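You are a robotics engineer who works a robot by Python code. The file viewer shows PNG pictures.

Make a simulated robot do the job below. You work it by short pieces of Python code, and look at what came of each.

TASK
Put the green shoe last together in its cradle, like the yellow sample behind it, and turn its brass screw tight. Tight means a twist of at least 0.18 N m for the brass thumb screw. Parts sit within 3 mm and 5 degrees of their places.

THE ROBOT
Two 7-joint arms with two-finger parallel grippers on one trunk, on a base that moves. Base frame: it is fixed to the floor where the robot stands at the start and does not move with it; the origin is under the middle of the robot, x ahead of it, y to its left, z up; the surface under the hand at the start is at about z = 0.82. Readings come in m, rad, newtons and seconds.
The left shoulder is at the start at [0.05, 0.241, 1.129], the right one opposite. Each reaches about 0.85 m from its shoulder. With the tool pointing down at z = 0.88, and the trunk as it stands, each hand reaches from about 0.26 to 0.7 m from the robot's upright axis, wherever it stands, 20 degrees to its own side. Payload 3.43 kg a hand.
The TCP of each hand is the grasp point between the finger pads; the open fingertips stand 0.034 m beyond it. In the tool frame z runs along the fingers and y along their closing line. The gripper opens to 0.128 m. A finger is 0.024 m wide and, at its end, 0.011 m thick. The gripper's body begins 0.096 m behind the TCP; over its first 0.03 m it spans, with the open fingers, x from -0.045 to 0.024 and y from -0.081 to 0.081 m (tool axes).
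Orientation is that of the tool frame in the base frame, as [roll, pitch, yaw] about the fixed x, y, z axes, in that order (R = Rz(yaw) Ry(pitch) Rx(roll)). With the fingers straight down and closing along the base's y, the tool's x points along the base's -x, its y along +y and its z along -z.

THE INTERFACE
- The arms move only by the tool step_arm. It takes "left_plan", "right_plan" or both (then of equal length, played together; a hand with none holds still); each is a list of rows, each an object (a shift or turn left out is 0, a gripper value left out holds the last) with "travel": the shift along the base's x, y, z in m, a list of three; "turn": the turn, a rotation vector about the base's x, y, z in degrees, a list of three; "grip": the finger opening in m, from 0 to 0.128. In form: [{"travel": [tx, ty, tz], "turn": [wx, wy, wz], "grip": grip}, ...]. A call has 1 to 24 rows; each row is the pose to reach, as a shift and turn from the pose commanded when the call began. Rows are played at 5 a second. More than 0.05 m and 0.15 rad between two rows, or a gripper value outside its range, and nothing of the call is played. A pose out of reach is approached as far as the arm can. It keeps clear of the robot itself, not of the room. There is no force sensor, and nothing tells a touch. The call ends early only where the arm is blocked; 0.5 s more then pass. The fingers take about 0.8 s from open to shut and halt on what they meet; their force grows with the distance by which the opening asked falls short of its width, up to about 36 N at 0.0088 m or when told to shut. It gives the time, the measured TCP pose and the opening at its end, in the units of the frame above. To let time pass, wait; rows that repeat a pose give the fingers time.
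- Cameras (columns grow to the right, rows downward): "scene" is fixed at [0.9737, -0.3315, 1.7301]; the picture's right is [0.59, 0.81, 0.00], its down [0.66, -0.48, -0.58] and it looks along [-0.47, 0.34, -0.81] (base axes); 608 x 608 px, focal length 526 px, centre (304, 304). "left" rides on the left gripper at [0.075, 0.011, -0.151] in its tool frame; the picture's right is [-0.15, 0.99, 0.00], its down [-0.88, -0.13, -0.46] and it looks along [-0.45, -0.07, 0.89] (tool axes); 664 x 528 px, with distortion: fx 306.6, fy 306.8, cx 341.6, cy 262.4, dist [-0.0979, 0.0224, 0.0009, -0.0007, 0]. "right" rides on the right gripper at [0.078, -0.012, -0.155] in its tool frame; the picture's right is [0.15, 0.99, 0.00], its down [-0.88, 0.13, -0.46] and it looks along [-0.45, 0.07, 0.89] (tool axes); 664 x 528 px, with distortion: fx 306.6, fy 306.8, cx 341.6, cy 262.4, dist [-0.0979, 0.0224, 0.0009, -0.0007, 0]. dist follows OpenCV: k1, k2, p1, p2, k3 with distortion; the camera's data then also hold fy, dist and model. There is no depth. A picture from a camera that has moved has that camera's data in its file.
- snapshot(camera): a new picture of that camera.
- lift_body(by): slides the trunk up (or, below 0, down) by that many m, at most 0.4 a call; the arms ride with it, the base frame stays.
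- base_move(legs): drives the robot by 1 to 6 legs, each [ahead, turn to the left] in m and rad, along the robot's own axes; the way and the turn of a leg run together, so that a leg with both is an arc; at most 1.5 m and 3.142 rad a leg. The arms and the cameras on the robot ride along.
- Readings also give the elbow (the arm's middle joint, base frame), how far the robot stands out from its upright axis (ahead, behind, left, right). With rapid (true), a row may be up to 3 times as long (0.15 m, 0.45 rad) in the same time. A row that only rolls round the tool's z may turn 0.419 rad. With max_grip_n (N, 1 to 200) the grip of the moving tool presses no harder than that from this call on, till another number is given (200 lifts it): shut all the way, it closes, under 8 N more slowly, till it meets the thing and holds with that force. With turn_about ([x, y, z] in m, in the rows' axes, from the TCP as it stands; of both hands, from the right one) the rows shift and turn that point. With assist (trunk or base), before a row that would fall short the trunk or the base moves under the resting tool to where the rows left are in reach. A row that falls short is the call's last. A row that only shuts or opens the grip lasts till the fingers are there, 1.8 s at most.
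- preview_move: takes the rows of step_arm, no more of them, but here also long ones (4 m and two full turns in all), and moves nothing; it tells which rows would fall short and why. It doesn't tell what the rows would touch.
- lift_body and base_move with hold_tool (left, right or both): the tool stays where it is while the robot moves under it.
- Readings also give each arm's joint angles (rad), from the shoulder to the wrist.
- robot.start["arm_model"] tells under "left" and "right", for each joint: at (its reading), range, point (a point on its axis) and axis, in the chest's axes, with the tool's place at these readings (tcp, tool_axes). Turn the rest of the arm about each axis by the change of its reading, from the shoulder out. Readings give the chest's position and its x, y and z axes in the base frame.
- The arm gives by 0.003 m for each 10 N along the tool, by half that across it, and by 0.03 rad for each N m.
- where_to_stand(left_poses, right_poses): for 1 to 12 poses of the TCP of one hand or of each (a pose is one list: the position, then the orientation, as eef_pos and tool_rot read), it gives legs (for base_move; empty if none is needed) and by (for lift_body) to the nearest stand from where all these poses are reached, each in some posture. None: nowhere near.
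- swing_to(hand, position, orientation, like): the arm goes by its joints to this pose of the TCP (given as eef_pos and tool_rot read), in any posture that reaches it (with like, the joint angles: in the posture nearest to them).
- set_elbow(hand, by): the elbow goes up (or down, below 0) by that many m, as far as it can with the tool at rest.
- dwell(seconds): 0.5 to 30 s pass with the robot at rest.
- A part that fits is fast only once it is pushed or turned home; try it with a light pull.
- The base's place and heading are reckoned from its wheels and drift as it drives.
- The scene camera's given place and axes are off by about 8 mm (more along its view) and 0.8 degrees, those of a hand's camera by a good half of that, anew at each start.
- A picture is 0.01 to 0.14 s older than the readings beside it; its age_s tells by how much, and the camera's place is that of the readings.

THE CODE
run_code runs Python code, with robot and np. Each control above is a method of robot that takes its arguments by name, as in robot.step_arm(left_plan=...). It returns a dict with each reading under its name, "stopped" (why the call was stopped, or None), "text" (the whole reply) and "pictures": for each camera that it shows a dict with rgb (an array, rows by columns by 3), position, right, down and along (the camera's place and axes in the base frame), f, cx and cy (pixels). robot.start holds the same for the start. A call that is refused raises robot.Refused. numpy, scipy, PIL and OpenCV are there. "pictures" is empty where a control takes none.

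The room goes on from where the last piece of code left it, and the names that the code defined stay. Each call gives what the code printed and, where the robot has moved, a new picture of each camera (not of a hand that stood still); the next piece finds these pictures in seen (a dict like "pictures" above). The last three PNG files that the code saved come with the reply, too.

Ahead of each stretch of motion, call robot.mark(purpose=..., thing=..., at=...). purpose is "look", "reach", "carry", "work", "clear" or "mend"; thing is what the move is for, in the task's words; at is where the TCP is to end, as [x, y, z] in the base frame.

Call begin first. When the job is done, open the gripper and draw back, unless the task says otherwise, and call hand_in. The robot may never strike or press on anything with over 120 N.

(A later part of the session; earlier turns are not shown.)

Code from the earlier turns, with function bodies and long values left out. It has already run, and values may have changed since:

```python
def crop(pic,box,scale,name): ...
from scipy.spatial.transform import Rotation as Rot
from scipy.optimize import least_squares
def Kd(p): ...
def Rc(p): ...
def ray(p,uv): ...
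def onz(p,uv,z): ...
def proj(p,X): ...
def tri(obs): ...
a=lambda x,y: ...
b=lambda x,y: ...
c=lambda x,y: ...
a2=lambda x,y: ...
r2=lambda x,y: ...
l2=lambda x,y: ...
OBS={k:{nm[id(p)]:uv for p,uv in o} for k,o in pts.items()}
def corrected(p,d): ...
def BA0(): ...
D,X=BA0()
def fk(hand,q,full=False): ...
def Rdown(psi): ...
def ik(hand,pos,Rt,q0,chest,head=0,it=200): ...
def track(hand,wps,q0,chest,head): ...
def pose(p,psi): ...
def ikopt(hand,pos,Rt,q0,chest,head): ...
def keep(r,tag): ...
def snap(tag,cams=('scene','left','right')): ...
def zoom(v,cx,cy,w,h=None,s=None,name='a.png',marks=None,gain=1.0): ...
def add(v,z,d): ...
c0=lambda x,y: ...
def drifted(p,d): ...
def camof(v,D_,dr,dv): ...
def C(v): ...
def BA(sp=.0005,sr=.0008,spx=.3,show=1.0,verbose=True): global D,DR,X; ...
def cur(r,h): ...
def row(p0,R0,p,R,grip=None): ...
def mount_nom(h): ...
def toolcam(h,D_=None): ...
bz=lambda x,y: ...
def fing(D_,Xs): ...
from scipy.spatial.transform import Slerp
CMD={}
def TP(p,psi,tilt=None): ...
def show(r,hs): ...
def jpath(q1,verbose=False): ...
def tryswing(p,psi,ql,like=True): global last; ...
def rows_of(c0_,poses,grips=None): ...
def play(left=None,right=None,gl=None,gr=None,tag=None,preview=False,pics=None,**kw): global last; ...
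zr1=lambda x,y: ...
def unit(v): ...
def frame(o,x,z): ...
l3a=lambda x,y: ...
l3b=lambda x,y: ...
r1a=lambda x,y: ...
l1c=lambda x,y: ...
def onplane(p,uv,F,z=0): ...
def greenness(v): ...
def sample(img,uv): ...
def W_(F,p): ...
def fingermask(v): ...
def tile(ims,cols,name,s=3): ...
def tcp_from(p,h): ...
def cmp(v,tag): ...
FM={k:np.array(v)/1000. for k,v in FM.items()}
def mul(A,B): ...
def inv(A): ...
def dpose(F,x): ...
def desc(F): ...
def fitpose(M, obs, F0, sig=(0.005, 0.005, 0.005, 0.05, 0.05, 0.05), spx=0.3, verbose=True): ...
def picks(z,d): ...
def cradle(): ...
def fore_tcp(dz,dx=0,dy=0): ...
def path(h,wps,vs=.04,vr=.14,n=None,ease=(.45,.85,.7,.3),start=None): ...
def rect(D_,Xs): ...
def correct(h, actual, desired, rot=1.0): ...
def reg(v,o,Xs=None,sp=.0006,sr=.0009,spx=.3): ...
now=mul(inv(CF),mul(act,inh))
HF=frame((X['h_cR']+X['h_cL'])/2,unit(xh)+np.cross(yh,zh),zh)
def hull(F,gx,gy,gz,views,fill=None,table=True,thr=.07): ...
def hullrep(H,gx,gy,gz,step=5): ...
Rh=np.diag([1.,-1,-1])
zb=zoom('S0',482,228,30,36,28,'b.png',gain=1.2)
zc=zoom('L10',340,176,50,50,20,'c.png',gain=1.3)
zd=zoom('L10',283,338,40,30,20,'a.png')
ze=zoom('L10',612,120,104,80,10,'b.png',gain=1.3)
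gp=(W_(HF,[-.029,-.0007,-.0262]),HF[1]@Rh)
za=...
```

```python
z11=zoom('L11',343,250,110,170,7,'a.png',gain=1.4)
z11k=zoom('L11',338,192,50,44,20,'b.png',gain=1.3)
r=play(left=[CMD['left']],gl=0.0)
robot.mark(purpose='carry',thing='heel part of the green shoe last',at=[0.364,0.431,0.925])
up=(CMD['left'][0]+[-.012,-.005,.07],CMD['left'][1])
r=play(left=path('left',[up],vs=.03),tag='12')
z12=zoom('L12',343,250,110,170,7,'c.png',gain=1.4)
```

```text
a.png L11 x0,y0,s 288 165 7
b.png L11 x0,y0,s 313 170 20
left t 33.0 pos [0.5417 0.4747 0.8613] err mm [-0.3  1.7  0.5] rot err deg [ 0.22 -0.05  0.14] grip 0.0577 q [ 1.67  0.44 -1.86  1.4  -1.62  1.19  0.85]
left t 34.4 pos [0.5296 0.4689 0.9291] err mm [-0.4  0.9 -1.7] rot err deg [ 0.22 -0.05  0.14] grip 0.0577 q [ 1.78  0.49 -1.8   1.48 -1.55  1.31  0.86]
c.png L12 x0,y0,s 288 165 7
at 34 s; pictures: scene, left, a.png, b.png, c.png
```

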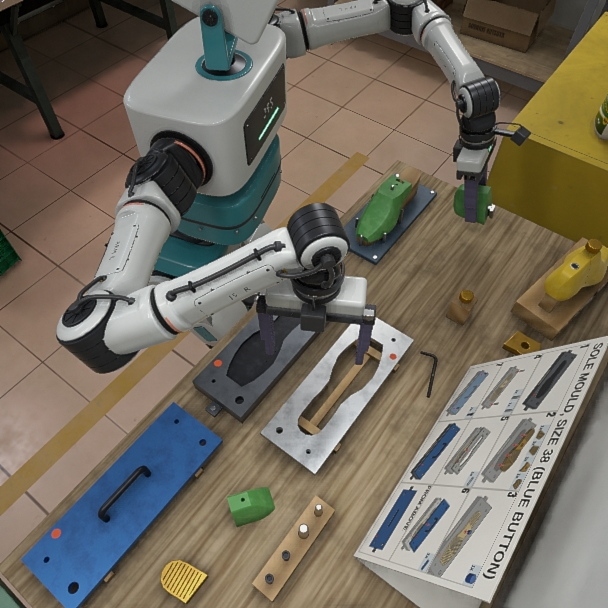

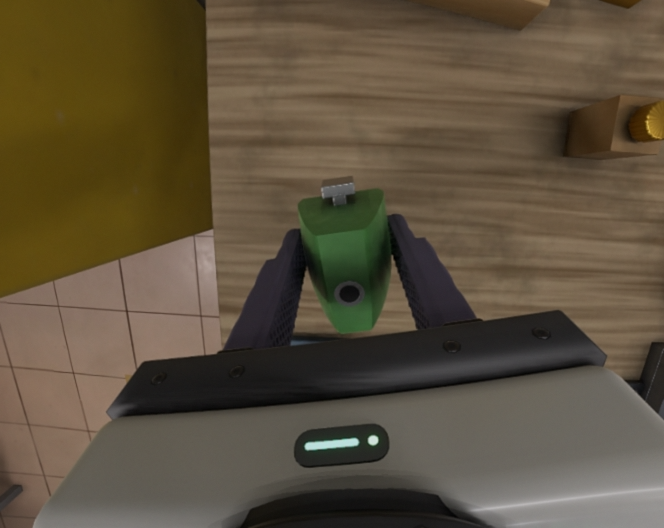

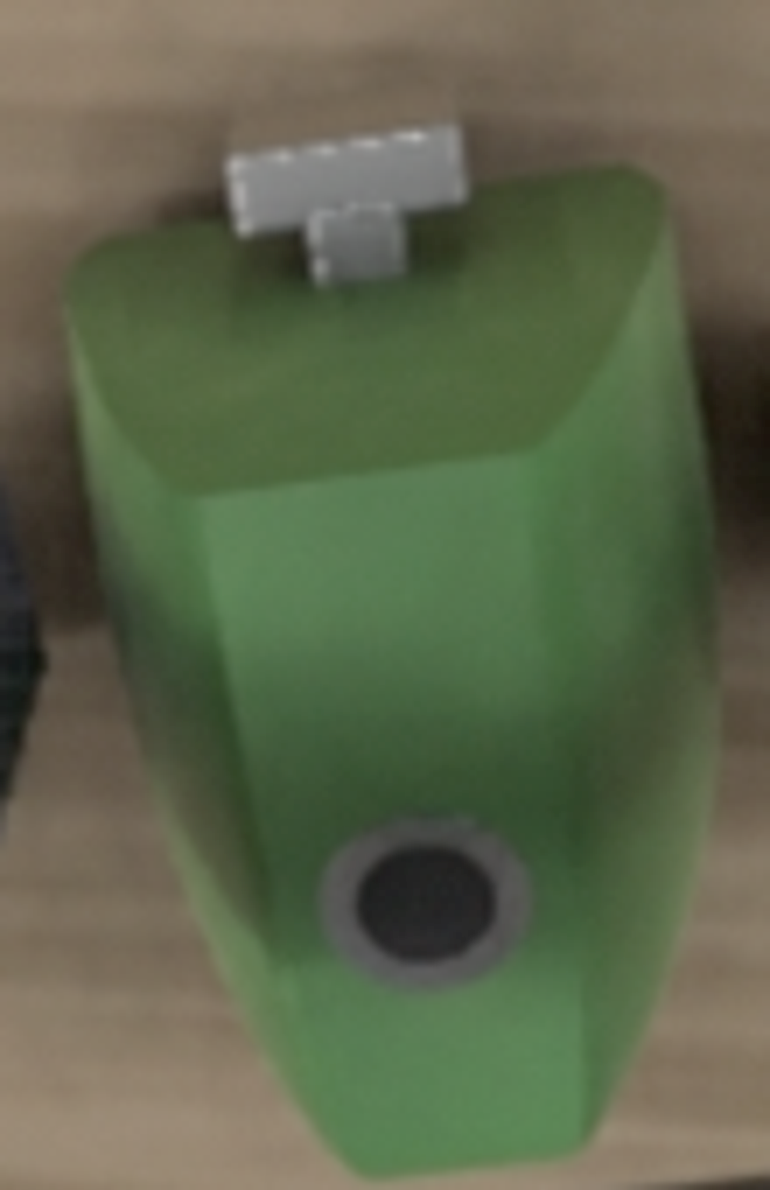

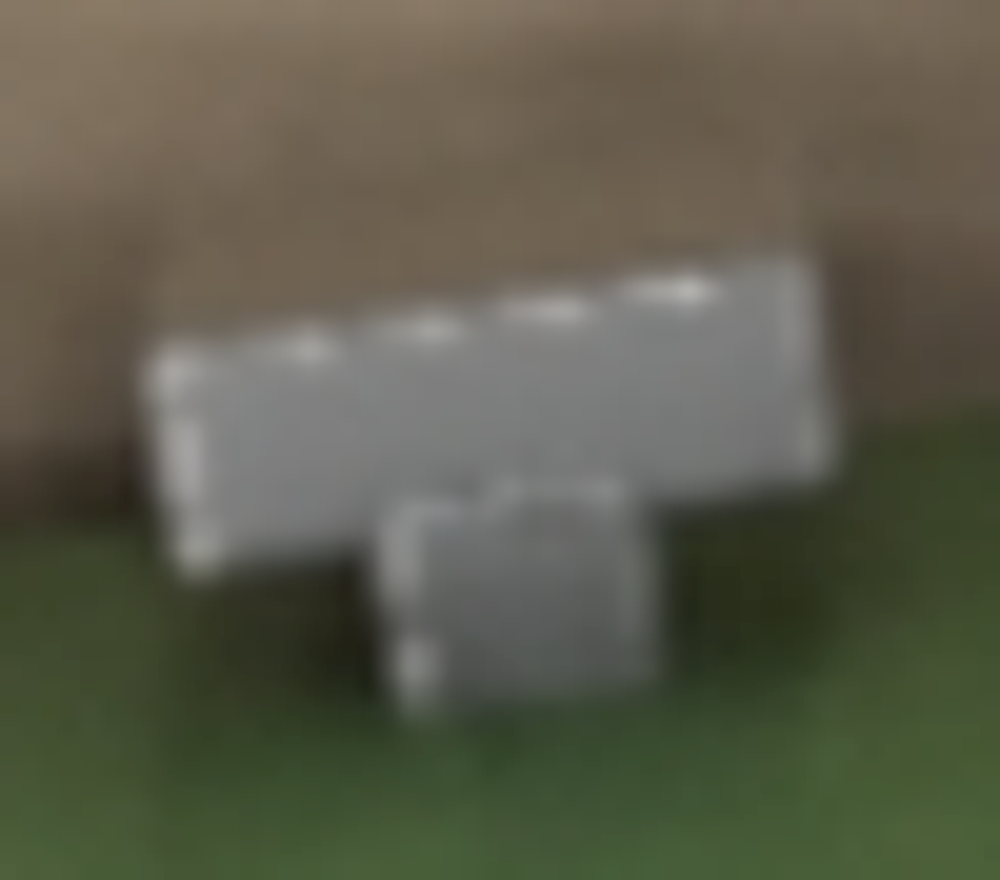

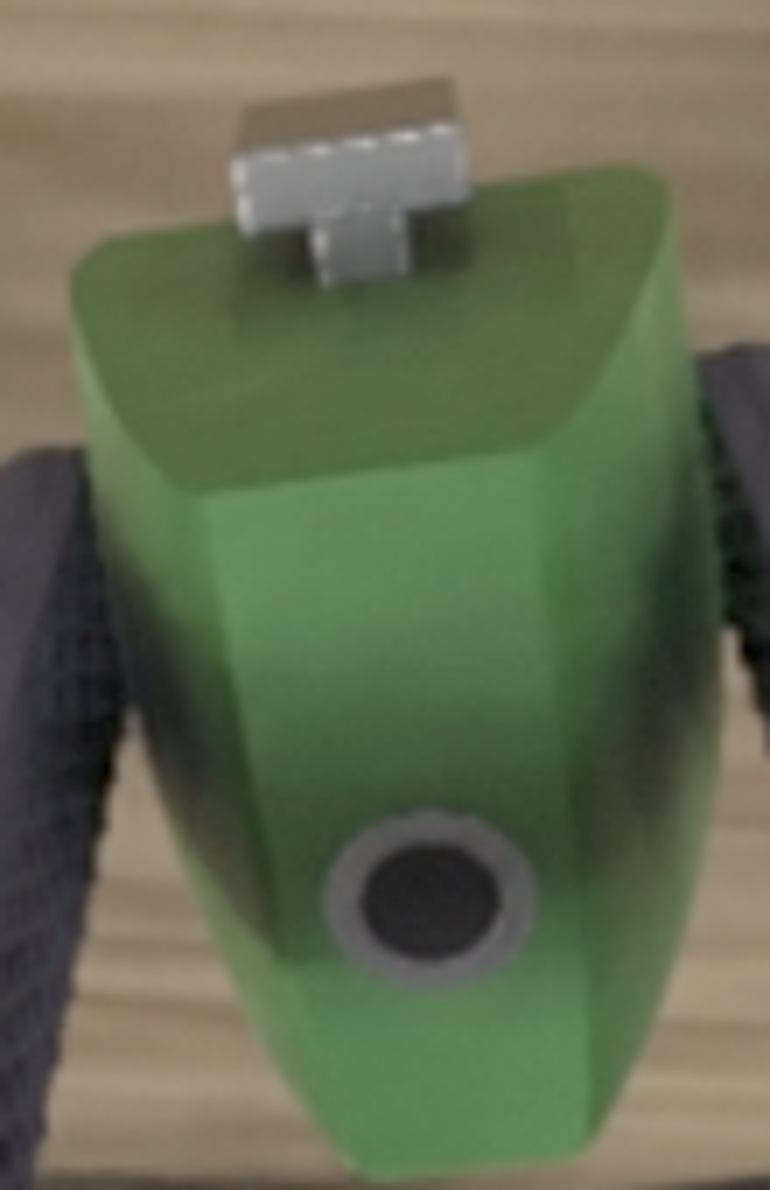

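```python
add('L11',z11,dict(thimble=(426,904),h_cL=(187,498),h_cR=(537,448)))
add('L11',z11k,dict(k_c=(490,418),k_fL=(143,350),k_fR=(813,254),k_rL=(178,585),k_rR=(838,481),k_n=(528,703)))
zk=zoom('L12',338,192,50,44,20,'b.png',gain=1.3)
BA(sp=.0008,sr=.001)
CF=cradle()
def heelM(p):
    kz,xa,xb,yh_,yc,tx,tz,kb,yb=p
    return {k:np.array(v)/1000 for k,v in dict(thimble=(tx,0,tz),h_cL=(0,yc,0),h_cR=(0,-yc,0),k_c=((xa+xb)/2,0,kz),k_fL=(xb,yh_,kz),k_fR=(xb,-yh_,kz),k_rL=(xa,yh_,kz),k_rR=(xa,-yh_,kz),k_n=(0,0,kz),k_bL=(xb,yb,kb),k_bR=(xb,-yb,kb)).items()}
hp0=np.array([-44,5.3,11.8,9.6,12,-35,.4,-62,9.6]); hs=np.array([5,2,2,2,2,2,.2,10,.3])
def resH(x):
    F=dpose(HF,x[:6]/1000); M=heelM(x[6:]); r=[(x[6:]-hp0)/hs]
    for k in M:
        for v,uv in OBS.get(k,{}).items(): r.append((proj(C(v),W_(F,M[k]))[0]-uv)/(.6 if k[:2]=='h_' or v=='S0' else .3))
    return np.concatenate(r)
s=least_squares(resH,np.r_[np.zeros(6),hp0],loss='soft_l1',f_scale=2); sd=np.sqrt(np.diag(np.linalg.inv(s.jac.T@s.jac)))
print(s.x[:3],np.degrees(s.x[3:6]/1000),'sd',sd[:3],np.degrees(sd[3:6]/1000)); print(s.x[6:],sd[6:],np.sqrt(np.mean(s.fun**2)))
HF2=dpose(HF,s.x[:6]/1000); hp=s.x[6:]; HM=heelM(hp); print(HF2,np.degrees(np.arccos(HF2[1][2,2])))
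inh11=mul(inv(tcp_from(C('L11'),'left')),HF2); print(desc(inh11))
```

```text
b.png L12 x0,y0,s 313 170 20
L0 16 rms 0.32 dv [-0.04  0.16  0.33] [-0.038 -0.025 -0.029] [('bolt_far_heel', array([-1.1,  1.2]))]
L1 21 rms 0.27 dv [-0.69 -0.37 -0.81] [ 0.013 -0.035  0.007] [('f_cL', array([-0.3, -1.2]))]
L10 11 rms 0.19 dv [-0.36 -0.64  0.01] [ 0.012 -0.031  0.019] []
L11 9 rms 0.17 dv [-0.56  0.52  0.28] [-0.     0.017  0.017] []
L3 29 rms 0.24 dv [-0.43 -0.37 -0.14] [-0.02  -0.009  0.027] []
L4 18 rms 0.2 dv [-0.26 -0.68  0.55] [ 0.024  0.068 -0.065] []
L5 13 rms 0.21 dv [-0.32  0.43  0.19] [0.003 0.003 0.016] []
L6 9 rms 0.19 dv [ 0.08 -0.13 -0.22] [ 0.005 -0.008  0.011] []
L7 4 rms 0.25 dv [ 0.61 -0.14 -0.86] [ 0.013 -0.013 -0.012] []
R0 18 rms 0.18 dv [ 0.21 -0.32  0.  ] [-0.019  0.015  0.008] []
R1 28 rms 0.31 dv [-0.23 -0.4  -1.31] [ 0.026 -0.041  0.012] [('f_cL', array([-0.5, -1.2]))]
R2 11 rms 0.07 dv [ 0.43 -0.86  0.33] [0.013 0.026 0.006] []
S0 35 rms 0.17 dv [-0. -0. -0.] [0. 0. 0.] []
scene [-1.75  2.58 -5.31] [-0.701  0.573  0.4  ] sd [2.3 2.  1.9] [0.1  0.12 0.1 ]
left [ -2.69  -0.34 -12.97] [-0.294 -0.09   0.526] sd [0.3 0.3 0.6] [0.06 0.06 0.07]
right [ 1.12 -0.82  5.92] [-0.217 -0.195 -0.03 ] sd [0.4 0.4 0.6] [0.1  0.08 0.07]
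drift [ 0.0002  0.0024 -0.0097]
[-0.3835 -0.818   0.9467] [ 0.0874  0.3237 -0.5285] sd [0.1551 0.1442 0.2722] [0.2357 0.3512 0.2526]
[-45.7125   5.4203  12.5257  10.098   11.9932 -34.6425   0.3721 -62.       9.6   ] [ 0.8509  0.1889  0.1846  0.0924  0.1644  0.1835  0.1922 10.      0.3   ] 0.5860874533392539
(array([0.5612, 0.4825, 0.8939]), array([[ 0.8758, -0.436 , -0.2072],
       [ 0.424 ,  0.9   , -0.1015],
       [ 0.2308,  0.0011,  0.973 ]])) 13.342828691755392
[ 28.13  -0.39 -26.1 ] rot [179.96   1.2    0.68]
at 34 s; pictures: b.png
```

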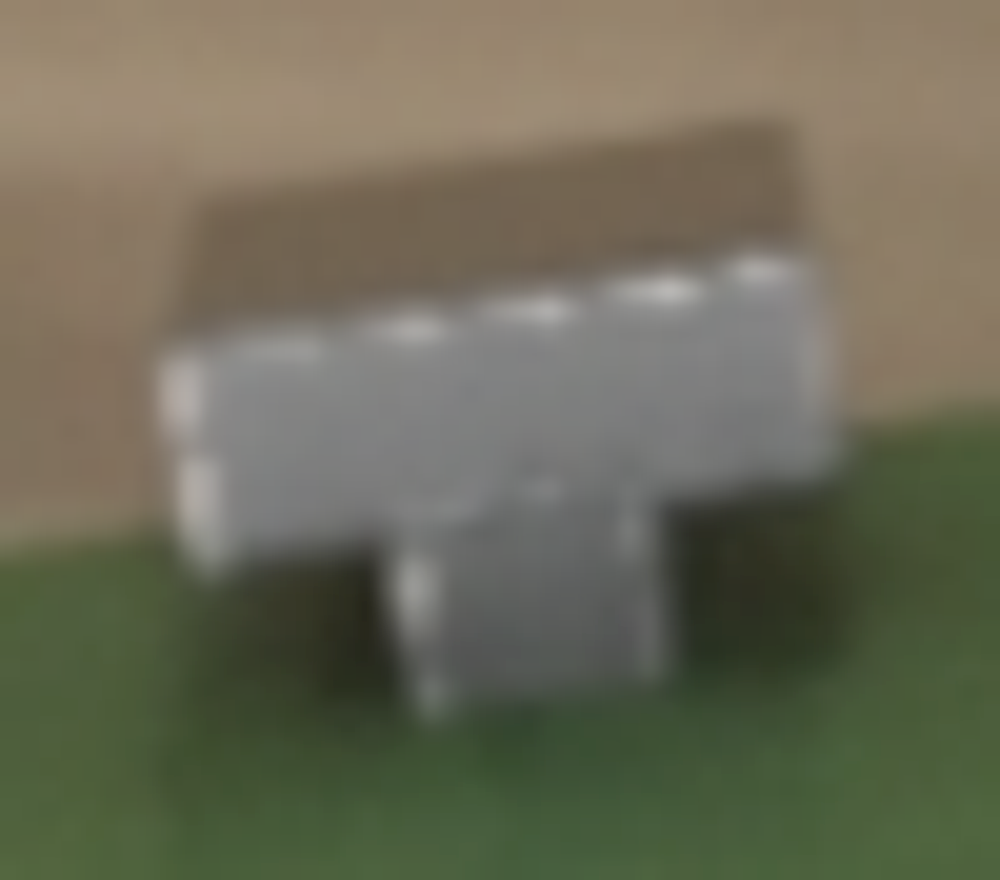

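```python
o12={**picks(z12,dict(thimble=(430,901),h_cL=(191,495),h_cR=(541,445))),**picks(zk,dict(k_c=(498,415),k_fL=(153,347),k_fR=(821,251),k_rL=(188,582),k_rR=(846,478),k_n=(540,701)))}
inh=fitpose(HM,[(toolcam('left'),o12)],inh11,sig=(.001,.001,.0005,.005,.005,.02))
for k,xy in (('bL',(197,200)),('bR',(792,116))):
    for z in (-.06,-.065,-.07): print(k,onplane(toolcam('left'),zk(*xy),inh,z)*1000)
KC=(hp[1]+hp[2])/2000
FC=mul(CF,now); FC=(FC[0],CF[1])
def heel_tcp(dz,dx=0,dy=0,F=None): return mul(mul(F or FC,(np.array([-.01393-KC+dx,dy,dz]),np.eye(3))),inv(inh))
tg=heel_tcp(.084); print(tg[0])
wp=[(np.array([.47,.462,.975]),Slerp([0,1],Rot.from_matrix([CMD['left'][1],tg[1]]))(.35).as_matrix()),(tg[0]+[.012,.003,.014],Slerp([0,1],Rot.from_matrix([CMD['left'][1],tg[1]]))(.9).as_matrix()),tg]
pl=path('left',wp); print(len(pl))
r=play(left=pl,tag='13'); cmp('L13','13')
z13=zoom('L13',335,135,140,170,7,'a.png',gain=1.4,marks=[(proj(C('L13'),W_(FC,list(FM.values()))),(255,0,0)),(np.array(list(o12.values())),(0,0,255))])
```

```text
fit d [ 0.12 -0.4  -0.13] [ 0.22  0.13 -0.06] sd [0.17 0.09 0.35] [0.16 0.16 0.24] rms px 0.16
bL [ 13.8026   9.1354 -60.    ]
bL [ 12.8226   9.5682 -65.    ]
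bL [ 11.8425  10.0009 -70.    ]
bR [ 13.7212  -9.9386 -60.    ]
bR [ 12.7391  -9.9913 -65.    ]
bR [ 11.7569 -10.044  -70.    ]
[0.3643 0.4292 0.9653]
15
left t 37.8 pos [0.3638 0.4308 0.9657] err mm [-0.5  1.6  0.4] rot err deg [0.16 0.2  0.22] grip 0.0577 q [ 1.86  0.82 -1.68  1.96 -1.34  1.59 -0.74]
L13 pic [-0.2 -0.6  0.5] [0.03 0.06 0.46]
L13 BA [-0.2 -0.6  0.5] [0.03 0.06 0.46]
L13 read [-0.5  1.6  0.4] [0.16 0.2  0.22]
a.png L13 x0,y0,s 265 50 7
at 38 s; pictures: scene, left, a.png
```

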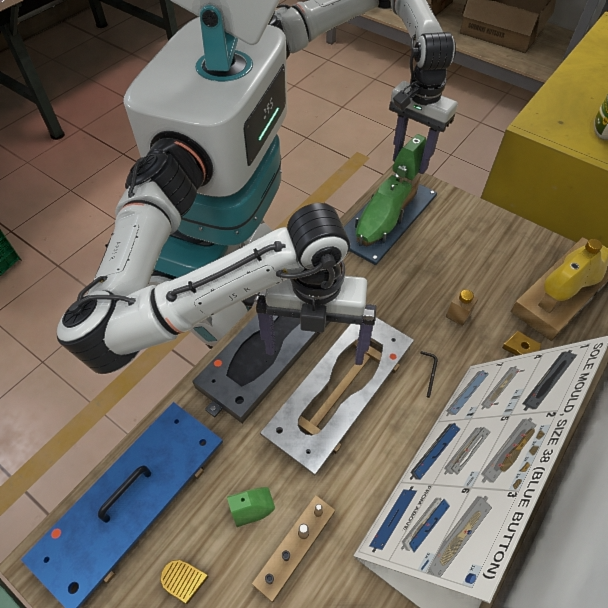

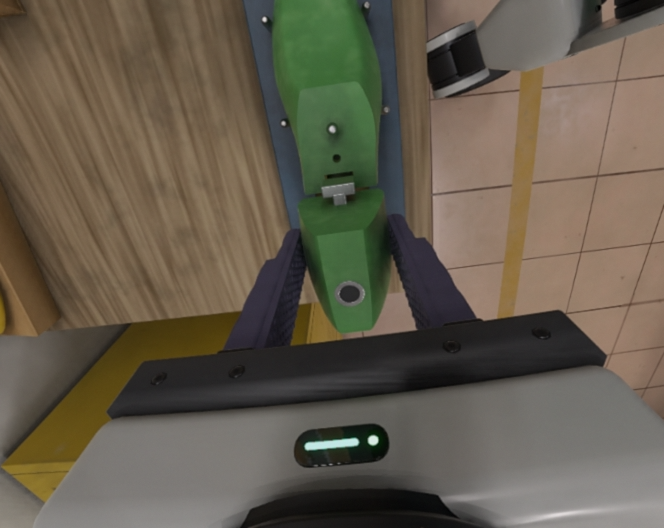

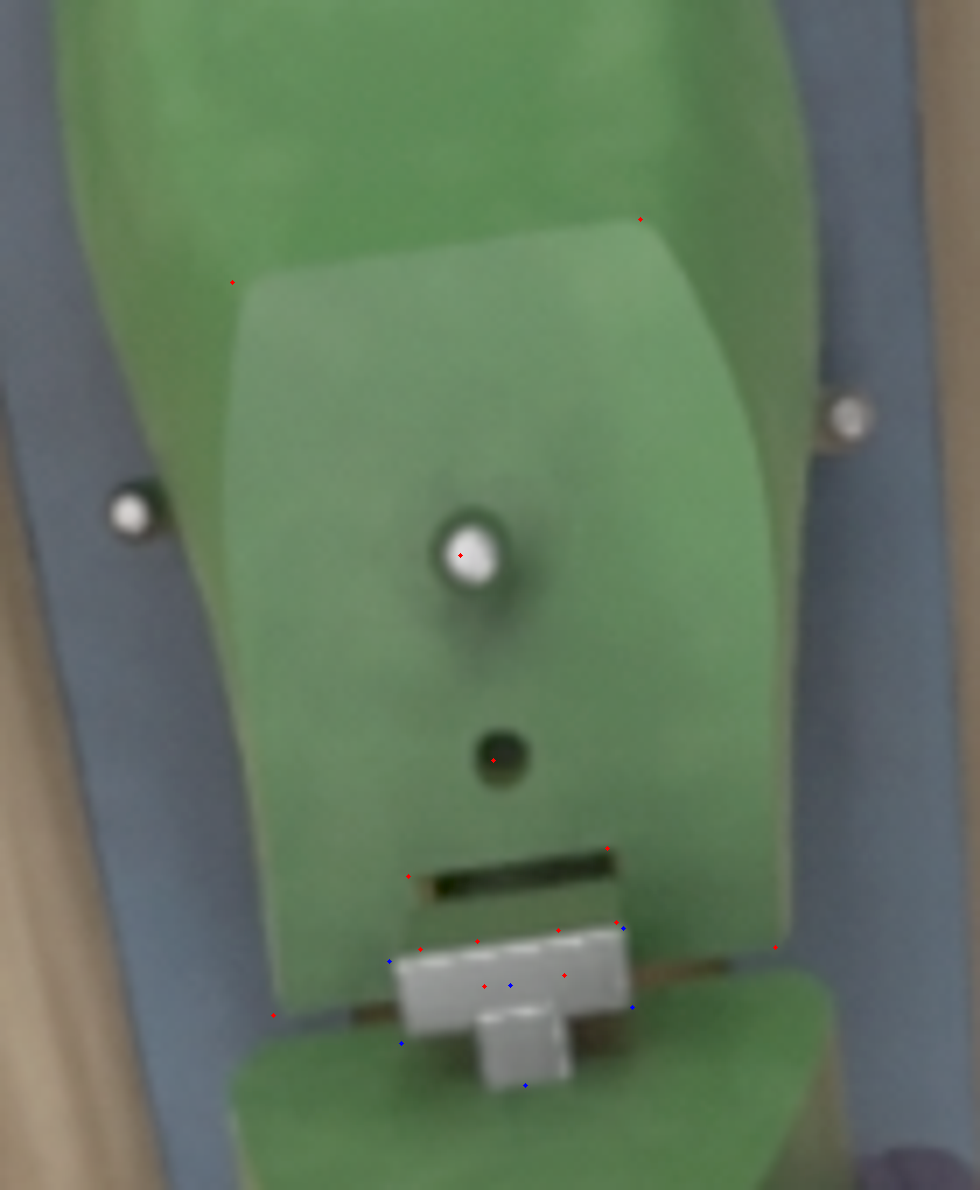

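```python
zk=zoom('L13',340,178,90,66,13,'a.png',gain=1.4)
zt=zoom('L13',320,30,130,60,9,'b.png',gain=1.2)
zs=zoom('L13',345,285,90,110,9,'c.png',gain=1.4,marks=[(np.array(list(o12.values())),(0,0,255))])
```

```text
a.png L13 x0,y0,s 295 145 13
b.png L13 x0,y0,s 255 0 9
c.png L13 x0,y0,s 300 230 9
at 38 s; pictures: a.png, b.png, c.png
```

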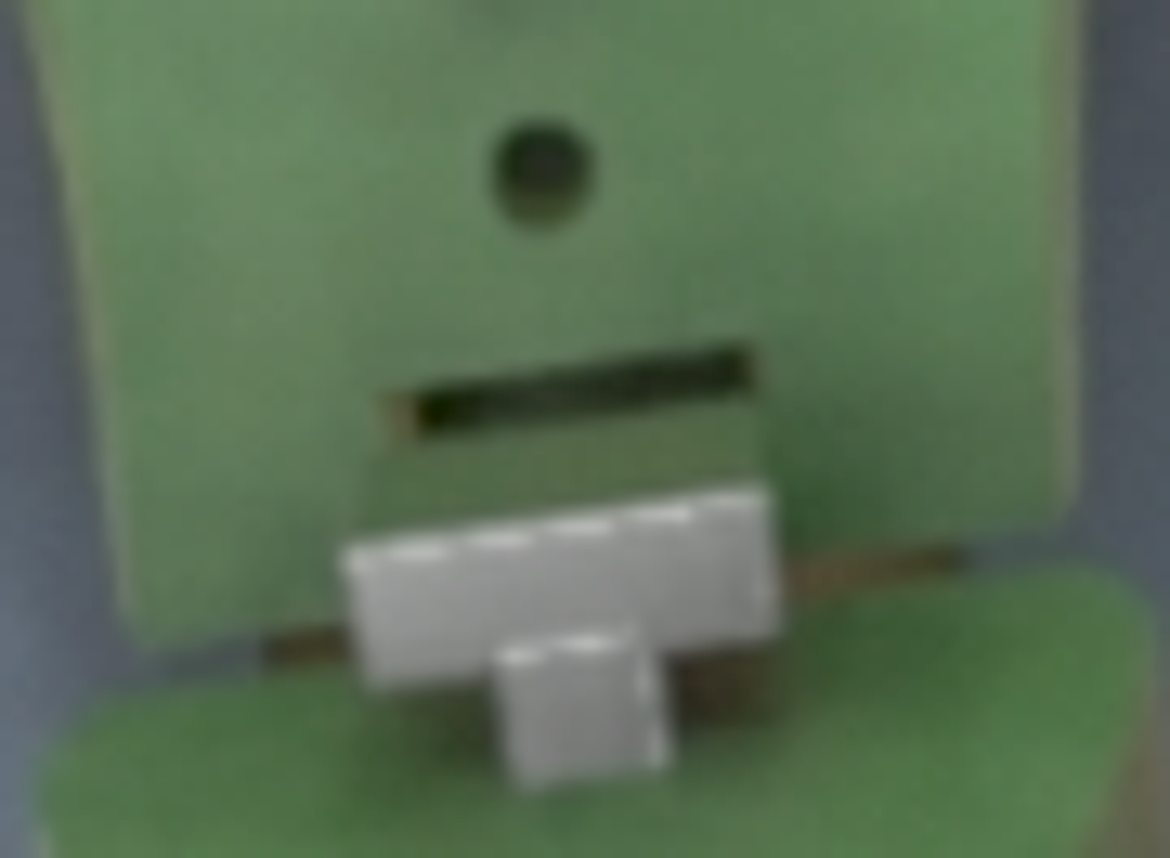

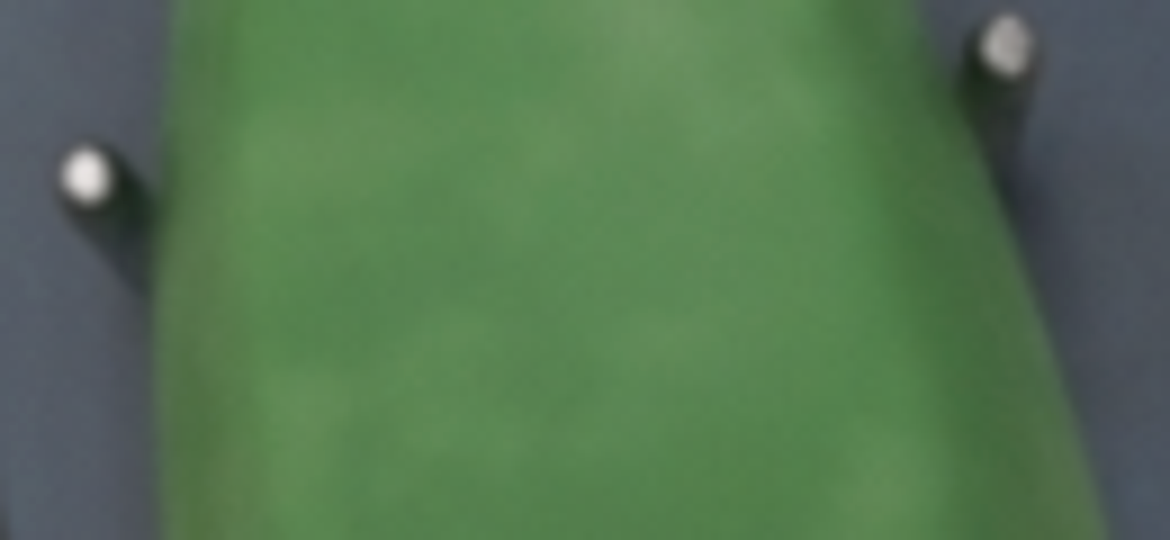

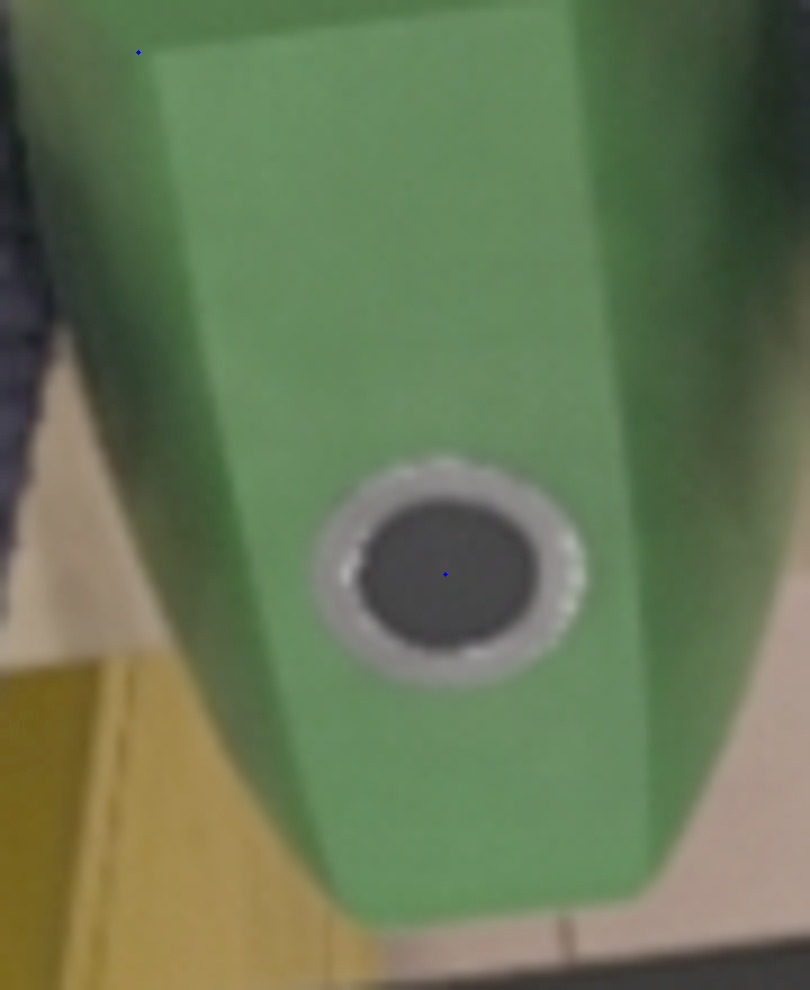

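```python
add('L13',z13,dict(pin_f2=(129,513),pin_n2=(851,417))); add('L13',zt,dict(pin_f1=(86,176),pin_n1=(1007,45)))
reg('L13',{k:OBS[k]['L13'] for k in ('pin_f2','pin_n2','pin_f1','pin_n1')},sp=.0008,sr=.001)
of13={**picks(zk,dict(f_hole=(543,171),t_fL=(385,393),t_fR=(758,341),f_cL=(128,652),f_cR=(1068,524))),**picks(z13,dict(f_pin=(471,554),f_sL=(250,281),f_sR=(648,219)))}
FC2=fitpose(FM,[(C('L13'),of13)],FC,sig=(.002,.002,.0007,.01,.005,.02)); print('fore in cradle',desc(mul(inv(CF),FC2)))
for k in of13: print(k,(onplane(C('L13'),of13[k],FC2,FM[k][2])*1000).round(2))
ok13=picks(zk,dict(k_fL=(338,545),k_fR=(768,482),k_rL=(362,693),k_rR=(783,636),nL=(513,792),nR=(673,770),nfL=(492,650),nfR=(655,625)))
for k in ok13: print(k,(onplane(toolcam('left'),ok13[k],inh,hp[0]/1000)*1000).round(2))
for k,xy in dict(botL=(140,690),botR=(1060,563)).items(): print(k,[(onplane(toolcam('left'),zk(*xy),inh,z)*1000).round(2) for z in (-.070,-.075,-.08)])
act=tcp_from(C('L13'),'left'); rel=mul(inv(FC2),mul(act,inh)); print('heel in fore',desc(rel)); cmp('L13','13')
print('key top',W_(rel,[KC,0,-.0457])*1000,'key foot',W_(rel,[KC,0,-.069])*1000)
```

```text
reg L13 [-0.4  -0.56  0.24] [ 0.01 -0.02  0.02] rms 0.17
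fit d [ 0.44 -0.56 -0.27] [ 0.1   0.16 -0.15] sd [0.08 0.08 0.42] [0.47 0.28 0.15] rms px 0.31
fore in cradle [-153.83   -0.22   87.3 ] rot [ 0.1   0.16 -0.15]
f_hole [0.28 0.01 0.  ]
t_fL [-10.26  10.21   0.  ]
t_fR [-10.18 -10.32   0.  ]
f_cL [-22.51  26.73   0.  ]
f_cR [-22.35 -26.2    0.  ]
f_pin [20.    0.03 10.  ]
f_sL [46.09 17.01  0.  ]
f_sR [ 46.33 -19.88   0.  ]
k_fL [ 12.69   9.67 -45.71]
k_fR [ 12.73 -10.18 -45.71]
k_rL [  5.7    9.75 -45.71]
k_rR [  5.56  -9.97 -45.71]
nL [ -0.01   3.53 -45.71]
nR [ -0.04  -4.06 -45.71]
nfL [  6.83   3.45 -45.71]
nfR [  6.91  -4.18 -45.71]
botL [array([  1.37,  23.65, -70.  ]), array([  0.14,  24.42, -75.  ]), array([ -1.1 ,  25.18, -80.  ])]
botR [array([  1.15, -25.03, -70.  ]), array([ -0.09, -25.45, -75.  ]), array([ -1.33, -25.86, -80.  ])]
heel in fore [-22.56   0.87  84.17] rot [-0.14 -0.13  0.59]
L13 pic [-0.2 -0.6  0.5] [0.03 0.06 0.46]
L13 BA [ 0.3 -1.  -0. ] [0.02 0.05 0.44]
L13 read [-0.5  1.6  0.4] [0.16 0.2  0.22]
key top [-13.4852   0.8536  38.4873] key foot [-13.4312   0.7976  15.1874]
at 38 s; pictures: none, as the robot has not moved
```

```python
KC=.00915; KY=-.0002
def heel_tcp(dz,dx=0,dy=0,F=None): return mul(mul(F or FC2,(np.array([-.01393-KC+dx,dy-KY,dz]),np.eye(3))),inv(inh))
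t1=correct('left',act,heel_tcp(.080,-.0005)); t2=correct('left',act,heel_tcp(.0725,-.0005))
r=play(left=path('left',[t1,t2],vs=.004),tag='14'); cmp('L14','14')
zk=zoom('L14',340,178,90,66,13,'a.png',gain=1.4)
z14=zoom('L14',335,110,140,220,5,'b.png',gain=1.4,marks=[(proj(C('L14'),W_(FC2,list(FM.values()))),(255,0,0)),(np.array(list(ok13.values())),(0,0,255))])
```

```text
left t 39.1 pos [0.3637 0.4302 0.9528] err mm [-0.1  0.  -0.9] rot err deg [0.16 0.16 0.01] grip 0.0577 q [ 1.84  0.82 -1.69  1.97 -1.37  1.57 -0.75]
L14 pic [-0.5  0.1  0.1] [-0.05  0.02  0.08]
L14 BA [-0.5  0.1  0.1] [-0.05  0.02  0.08]
L14 read [-0.1  0.  -0.9] [0.16 0.16 0.01]
a.png L14 x0,y0,s 295 145 13
b.png L14 x0,y0,s 265 0 5
at 39 s; pictures: scene, left, a.png, b.png
```

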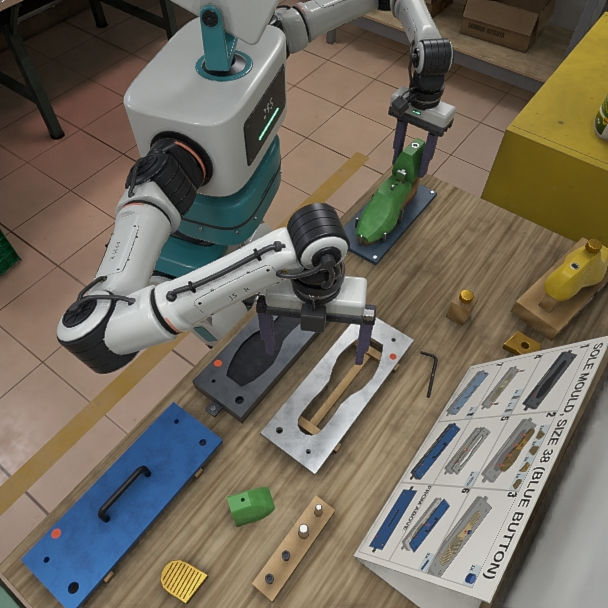

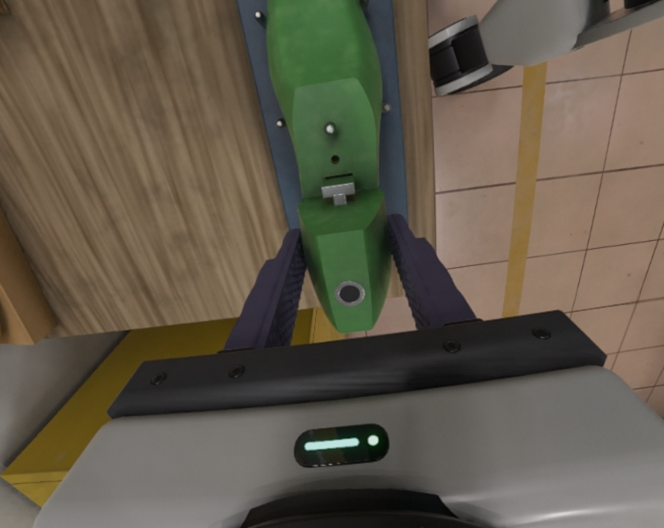

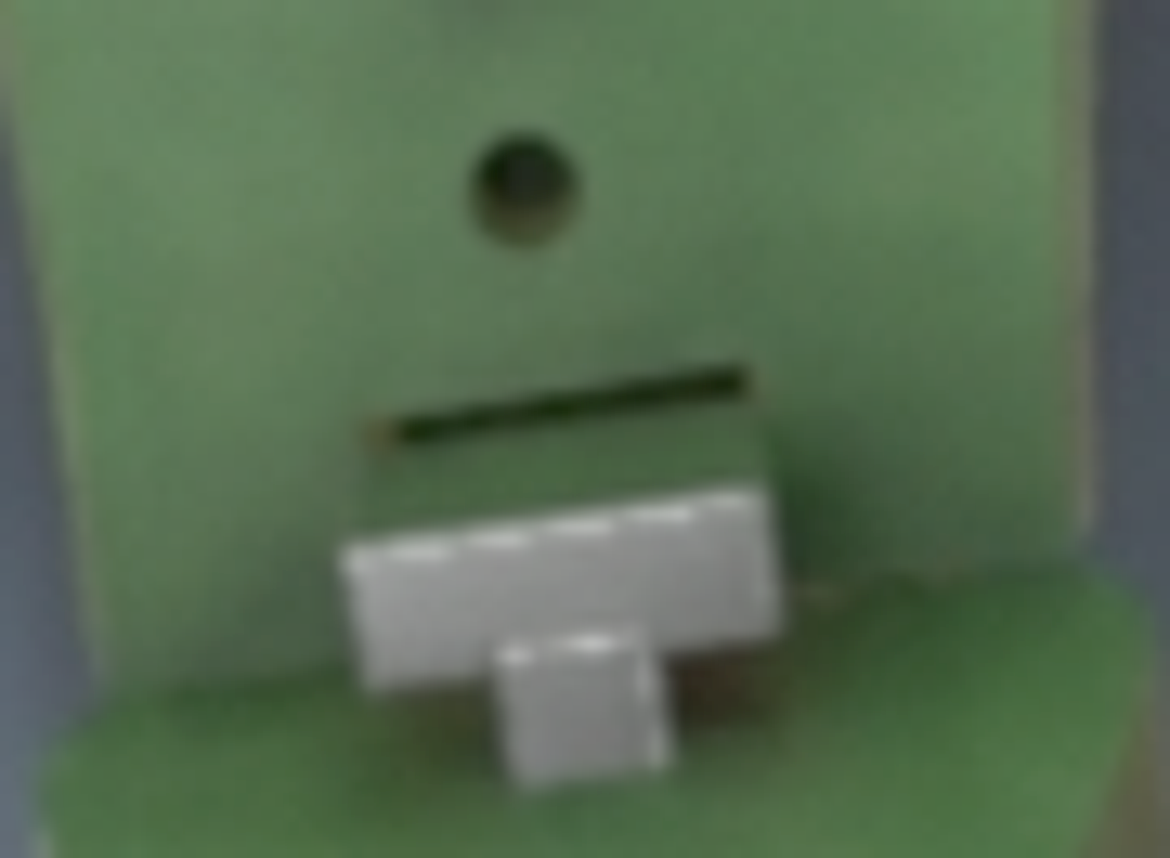

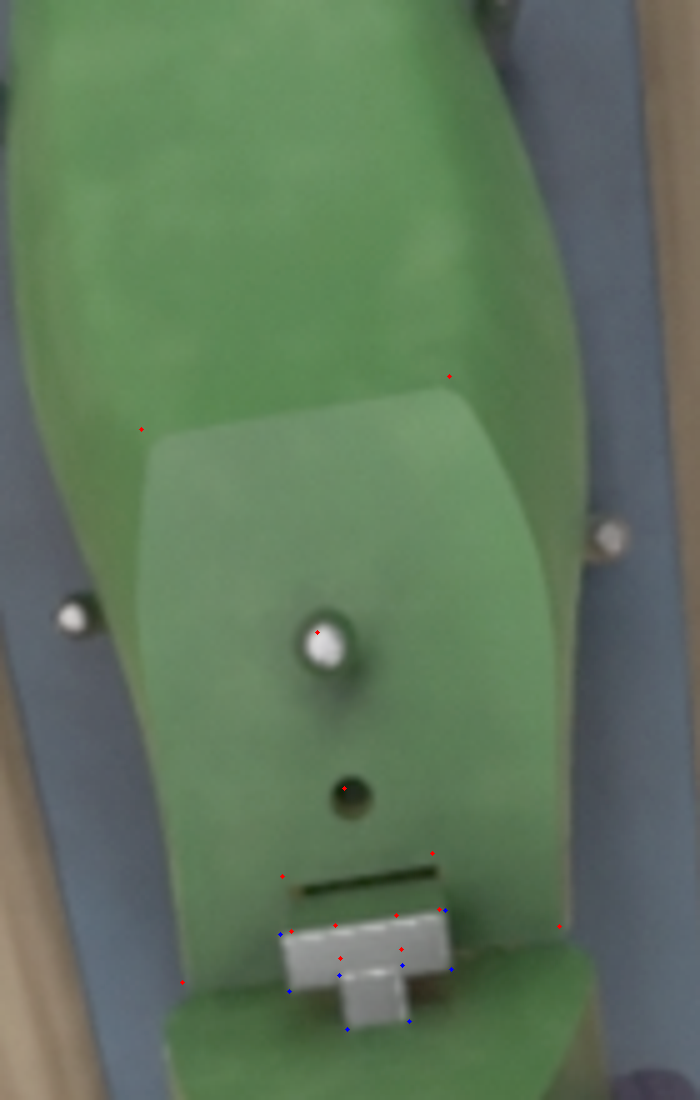

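```python
def FX(F): 
    d={k:W_(F,v) for k,v in FM.items()}; d.update({k:X[k] for k in X if k[:3] in('pin','bol')}); return d
o14={**picks(zk,dict(f_hole=(526,189),t_fL=(362,419),t_fR=(757,363))),**picks(z14,dict(f_pin=(324,645),f_sL=(152,439),f_sR=(455,385),pin_f2=(71,617),pin_n2=(611,538)))}
reg('L14',o14,FX(FC2),sp=.001,sr=.001)
print({k:(proj(C('L14'),FX(FC2)[k])[0]-o14[k]).round(1) for k in o14})
act=tcp_from(C('L14'),'left'); rel=mul(inv(FC2),mul(act,inh)); print('heel in fore',desc(rel)); cmp('L14','14')
print('key top',W_(rel,[KC,KY,-.0457])*1000,'key foot',W_(rel,[KC,KY,-.069])*1000)
```

```text
reg L14 [-0.94 -1.32  0.03] [ 0.02 -0.01 -0.01] rms 0.27
{'f_hole': array([0. , 0.2]), 't_fL': array([0. , 0.1]), 't_fR': array([-0.3, -0.2]), 'f_pin': array([ 0.2, -0.3]), 'f_sL': array([-0.5,  0.1]), 'f_sR': array([0.5, 0.3]), 'pin_f2': array([ 0.2, -0. ]), 'pin_n2': array([-0.2, -0.3])}
heel in fore [-23.51   0.4   72.07] rot [ 0.02 -0.09 -0.36]
L14 pic [-0.5  0.1  0.1] [-0.05  0.02  0.08]
L14 BA [ 0.7 -1.  -0.5] [-0.06  0.    0.09]
L14 read [-0.1  0.  -0.9] [0.16 0.16 0.01]
key top [-14.294    0.1616  26.382 ] key foot [-14.2573   0.1686   3.082 ]
at 39 s; pictures: none, as the robot has not moved
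```

```python
robot.mark(purpose='carry',thing='heel part of the green shoe last',at=[0.364,0.43,0.925])
t1=correct('left',act,heel_tcp(.070,-.0001),rot=.5); t2=correct('left',act,heel_tcp(.063,-.0001),rot=.5)
r=play(left=path('left',[t1,t2],vs=.003),tag='15'); cmp('L15','15')
ez=(cur(r,'left')[0][2]+tcp_from(C('L15'),'left')[0][2])/2-CMD['left'][0][2]; print('lag',ez)
zk=zoom('L15',340,178,90,66,13,'a.png',gain=1.4,marks=[(np.array(list(ok13.values())),(0,0,255))])
if ez<.0015:
    t3=correct('left',act,act) if False else (CMD['left'][0]+[0,0,-.0205],CMD['left'][1])
    r=play(left=path('left',[t3],vs=.005),tag='16'); cmp('L16','16')
    zk=zoom('L16',340,178,110,80,10,'b.png',gain=1.4,marks=[(np.array(list(ok13.values())),(0,0,255))])
```

```text
left t 40.7 pos [0.3628 0.4304 0.9443] err mm [-0.7  0.6 -0.4] rot err deg [-0.09  0.02 -0.22] grip 0.0577 q [ 1.82  0.83 -1.7   1.97 -1.39  1.55 -0.75]
L15 pic [-1.5  0.4 -0.6] [-0.11  0.07 -0.16]
L15 BA [-1.5  0.4 -0.6] [-0.11  0.07 -0.16]
L15 read [-0.7  0.6 -0.4] [-0.09  0.02 -0.22]
lag -0.0005289165470154789
a.png L15 x0,y0,s 295 145 13
left t 42.3 pos [0.3632 0.4306 0.9277] err mm [-0.3  0.8  3.5] rot err deg [ 0.26 -0.13 -0.16] grip 0.0577 q [ 1.78  0.83 -1.72  1.98 -1.43  1.52 -0.74]
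L16 pic [ 0.6 -1.2  3.1] [ 0.12  0.02 -0.01]
L16 BA [ 0.6 -1.2  3.1] [ 0.12  0.02 -0.01]
L16 read [-0.3  0.8  3.5] [ 0.26 -0.13 -0.16]
b.png L16 x0,y0,s 285 138 10
at 42 s; pictures: scene, left, a.png, b.png
```

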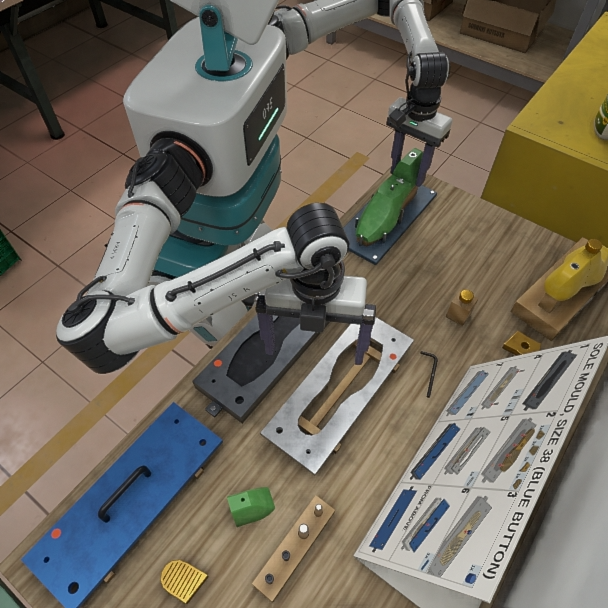

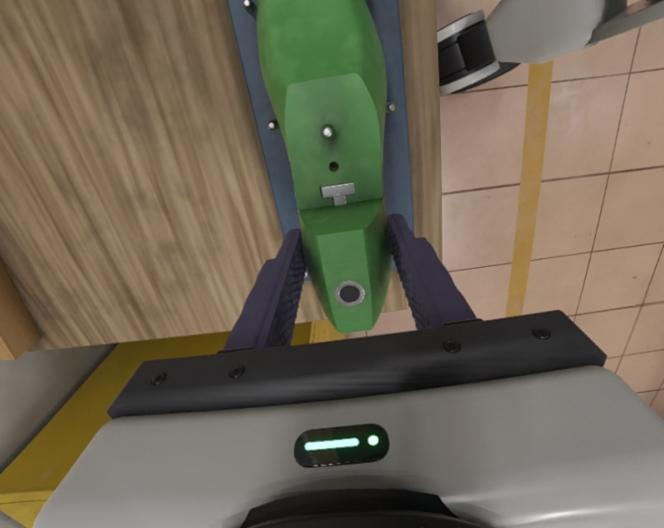

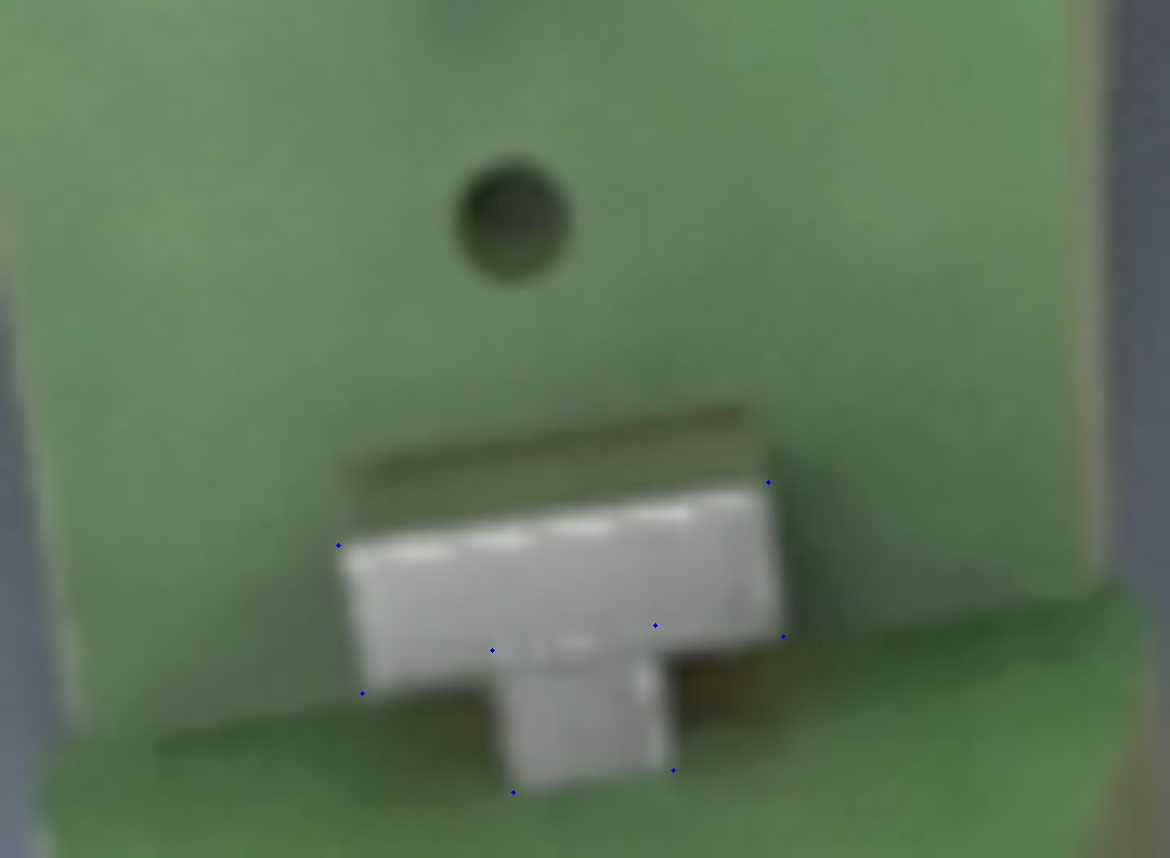

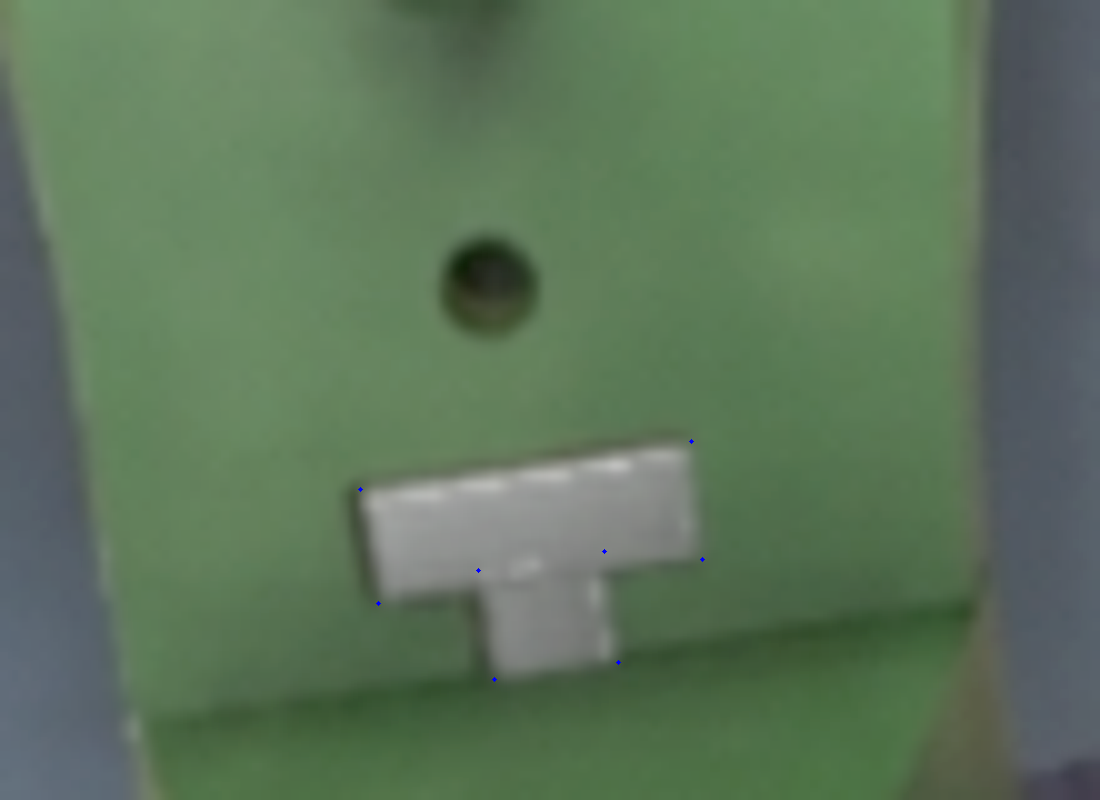

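```python
z16=zoom('L16',328,110,150,200,5,'a.png',gain=1.3)
snap('16',('scene',)); zoom('S16',392,190,90,110,10,'b.png',gain=1.3)
zr=zoom('R2',267,305,76,64,14,'c.png',gain=1.3)
```

```text
a.png L16 x0,y0,s 253 10 5
b.png S16 x0,y0,s 347 135 10
c.png R2 x0,y0,s 229 273 14
at 42 s; pictures: a.png, b.png, c.png
```

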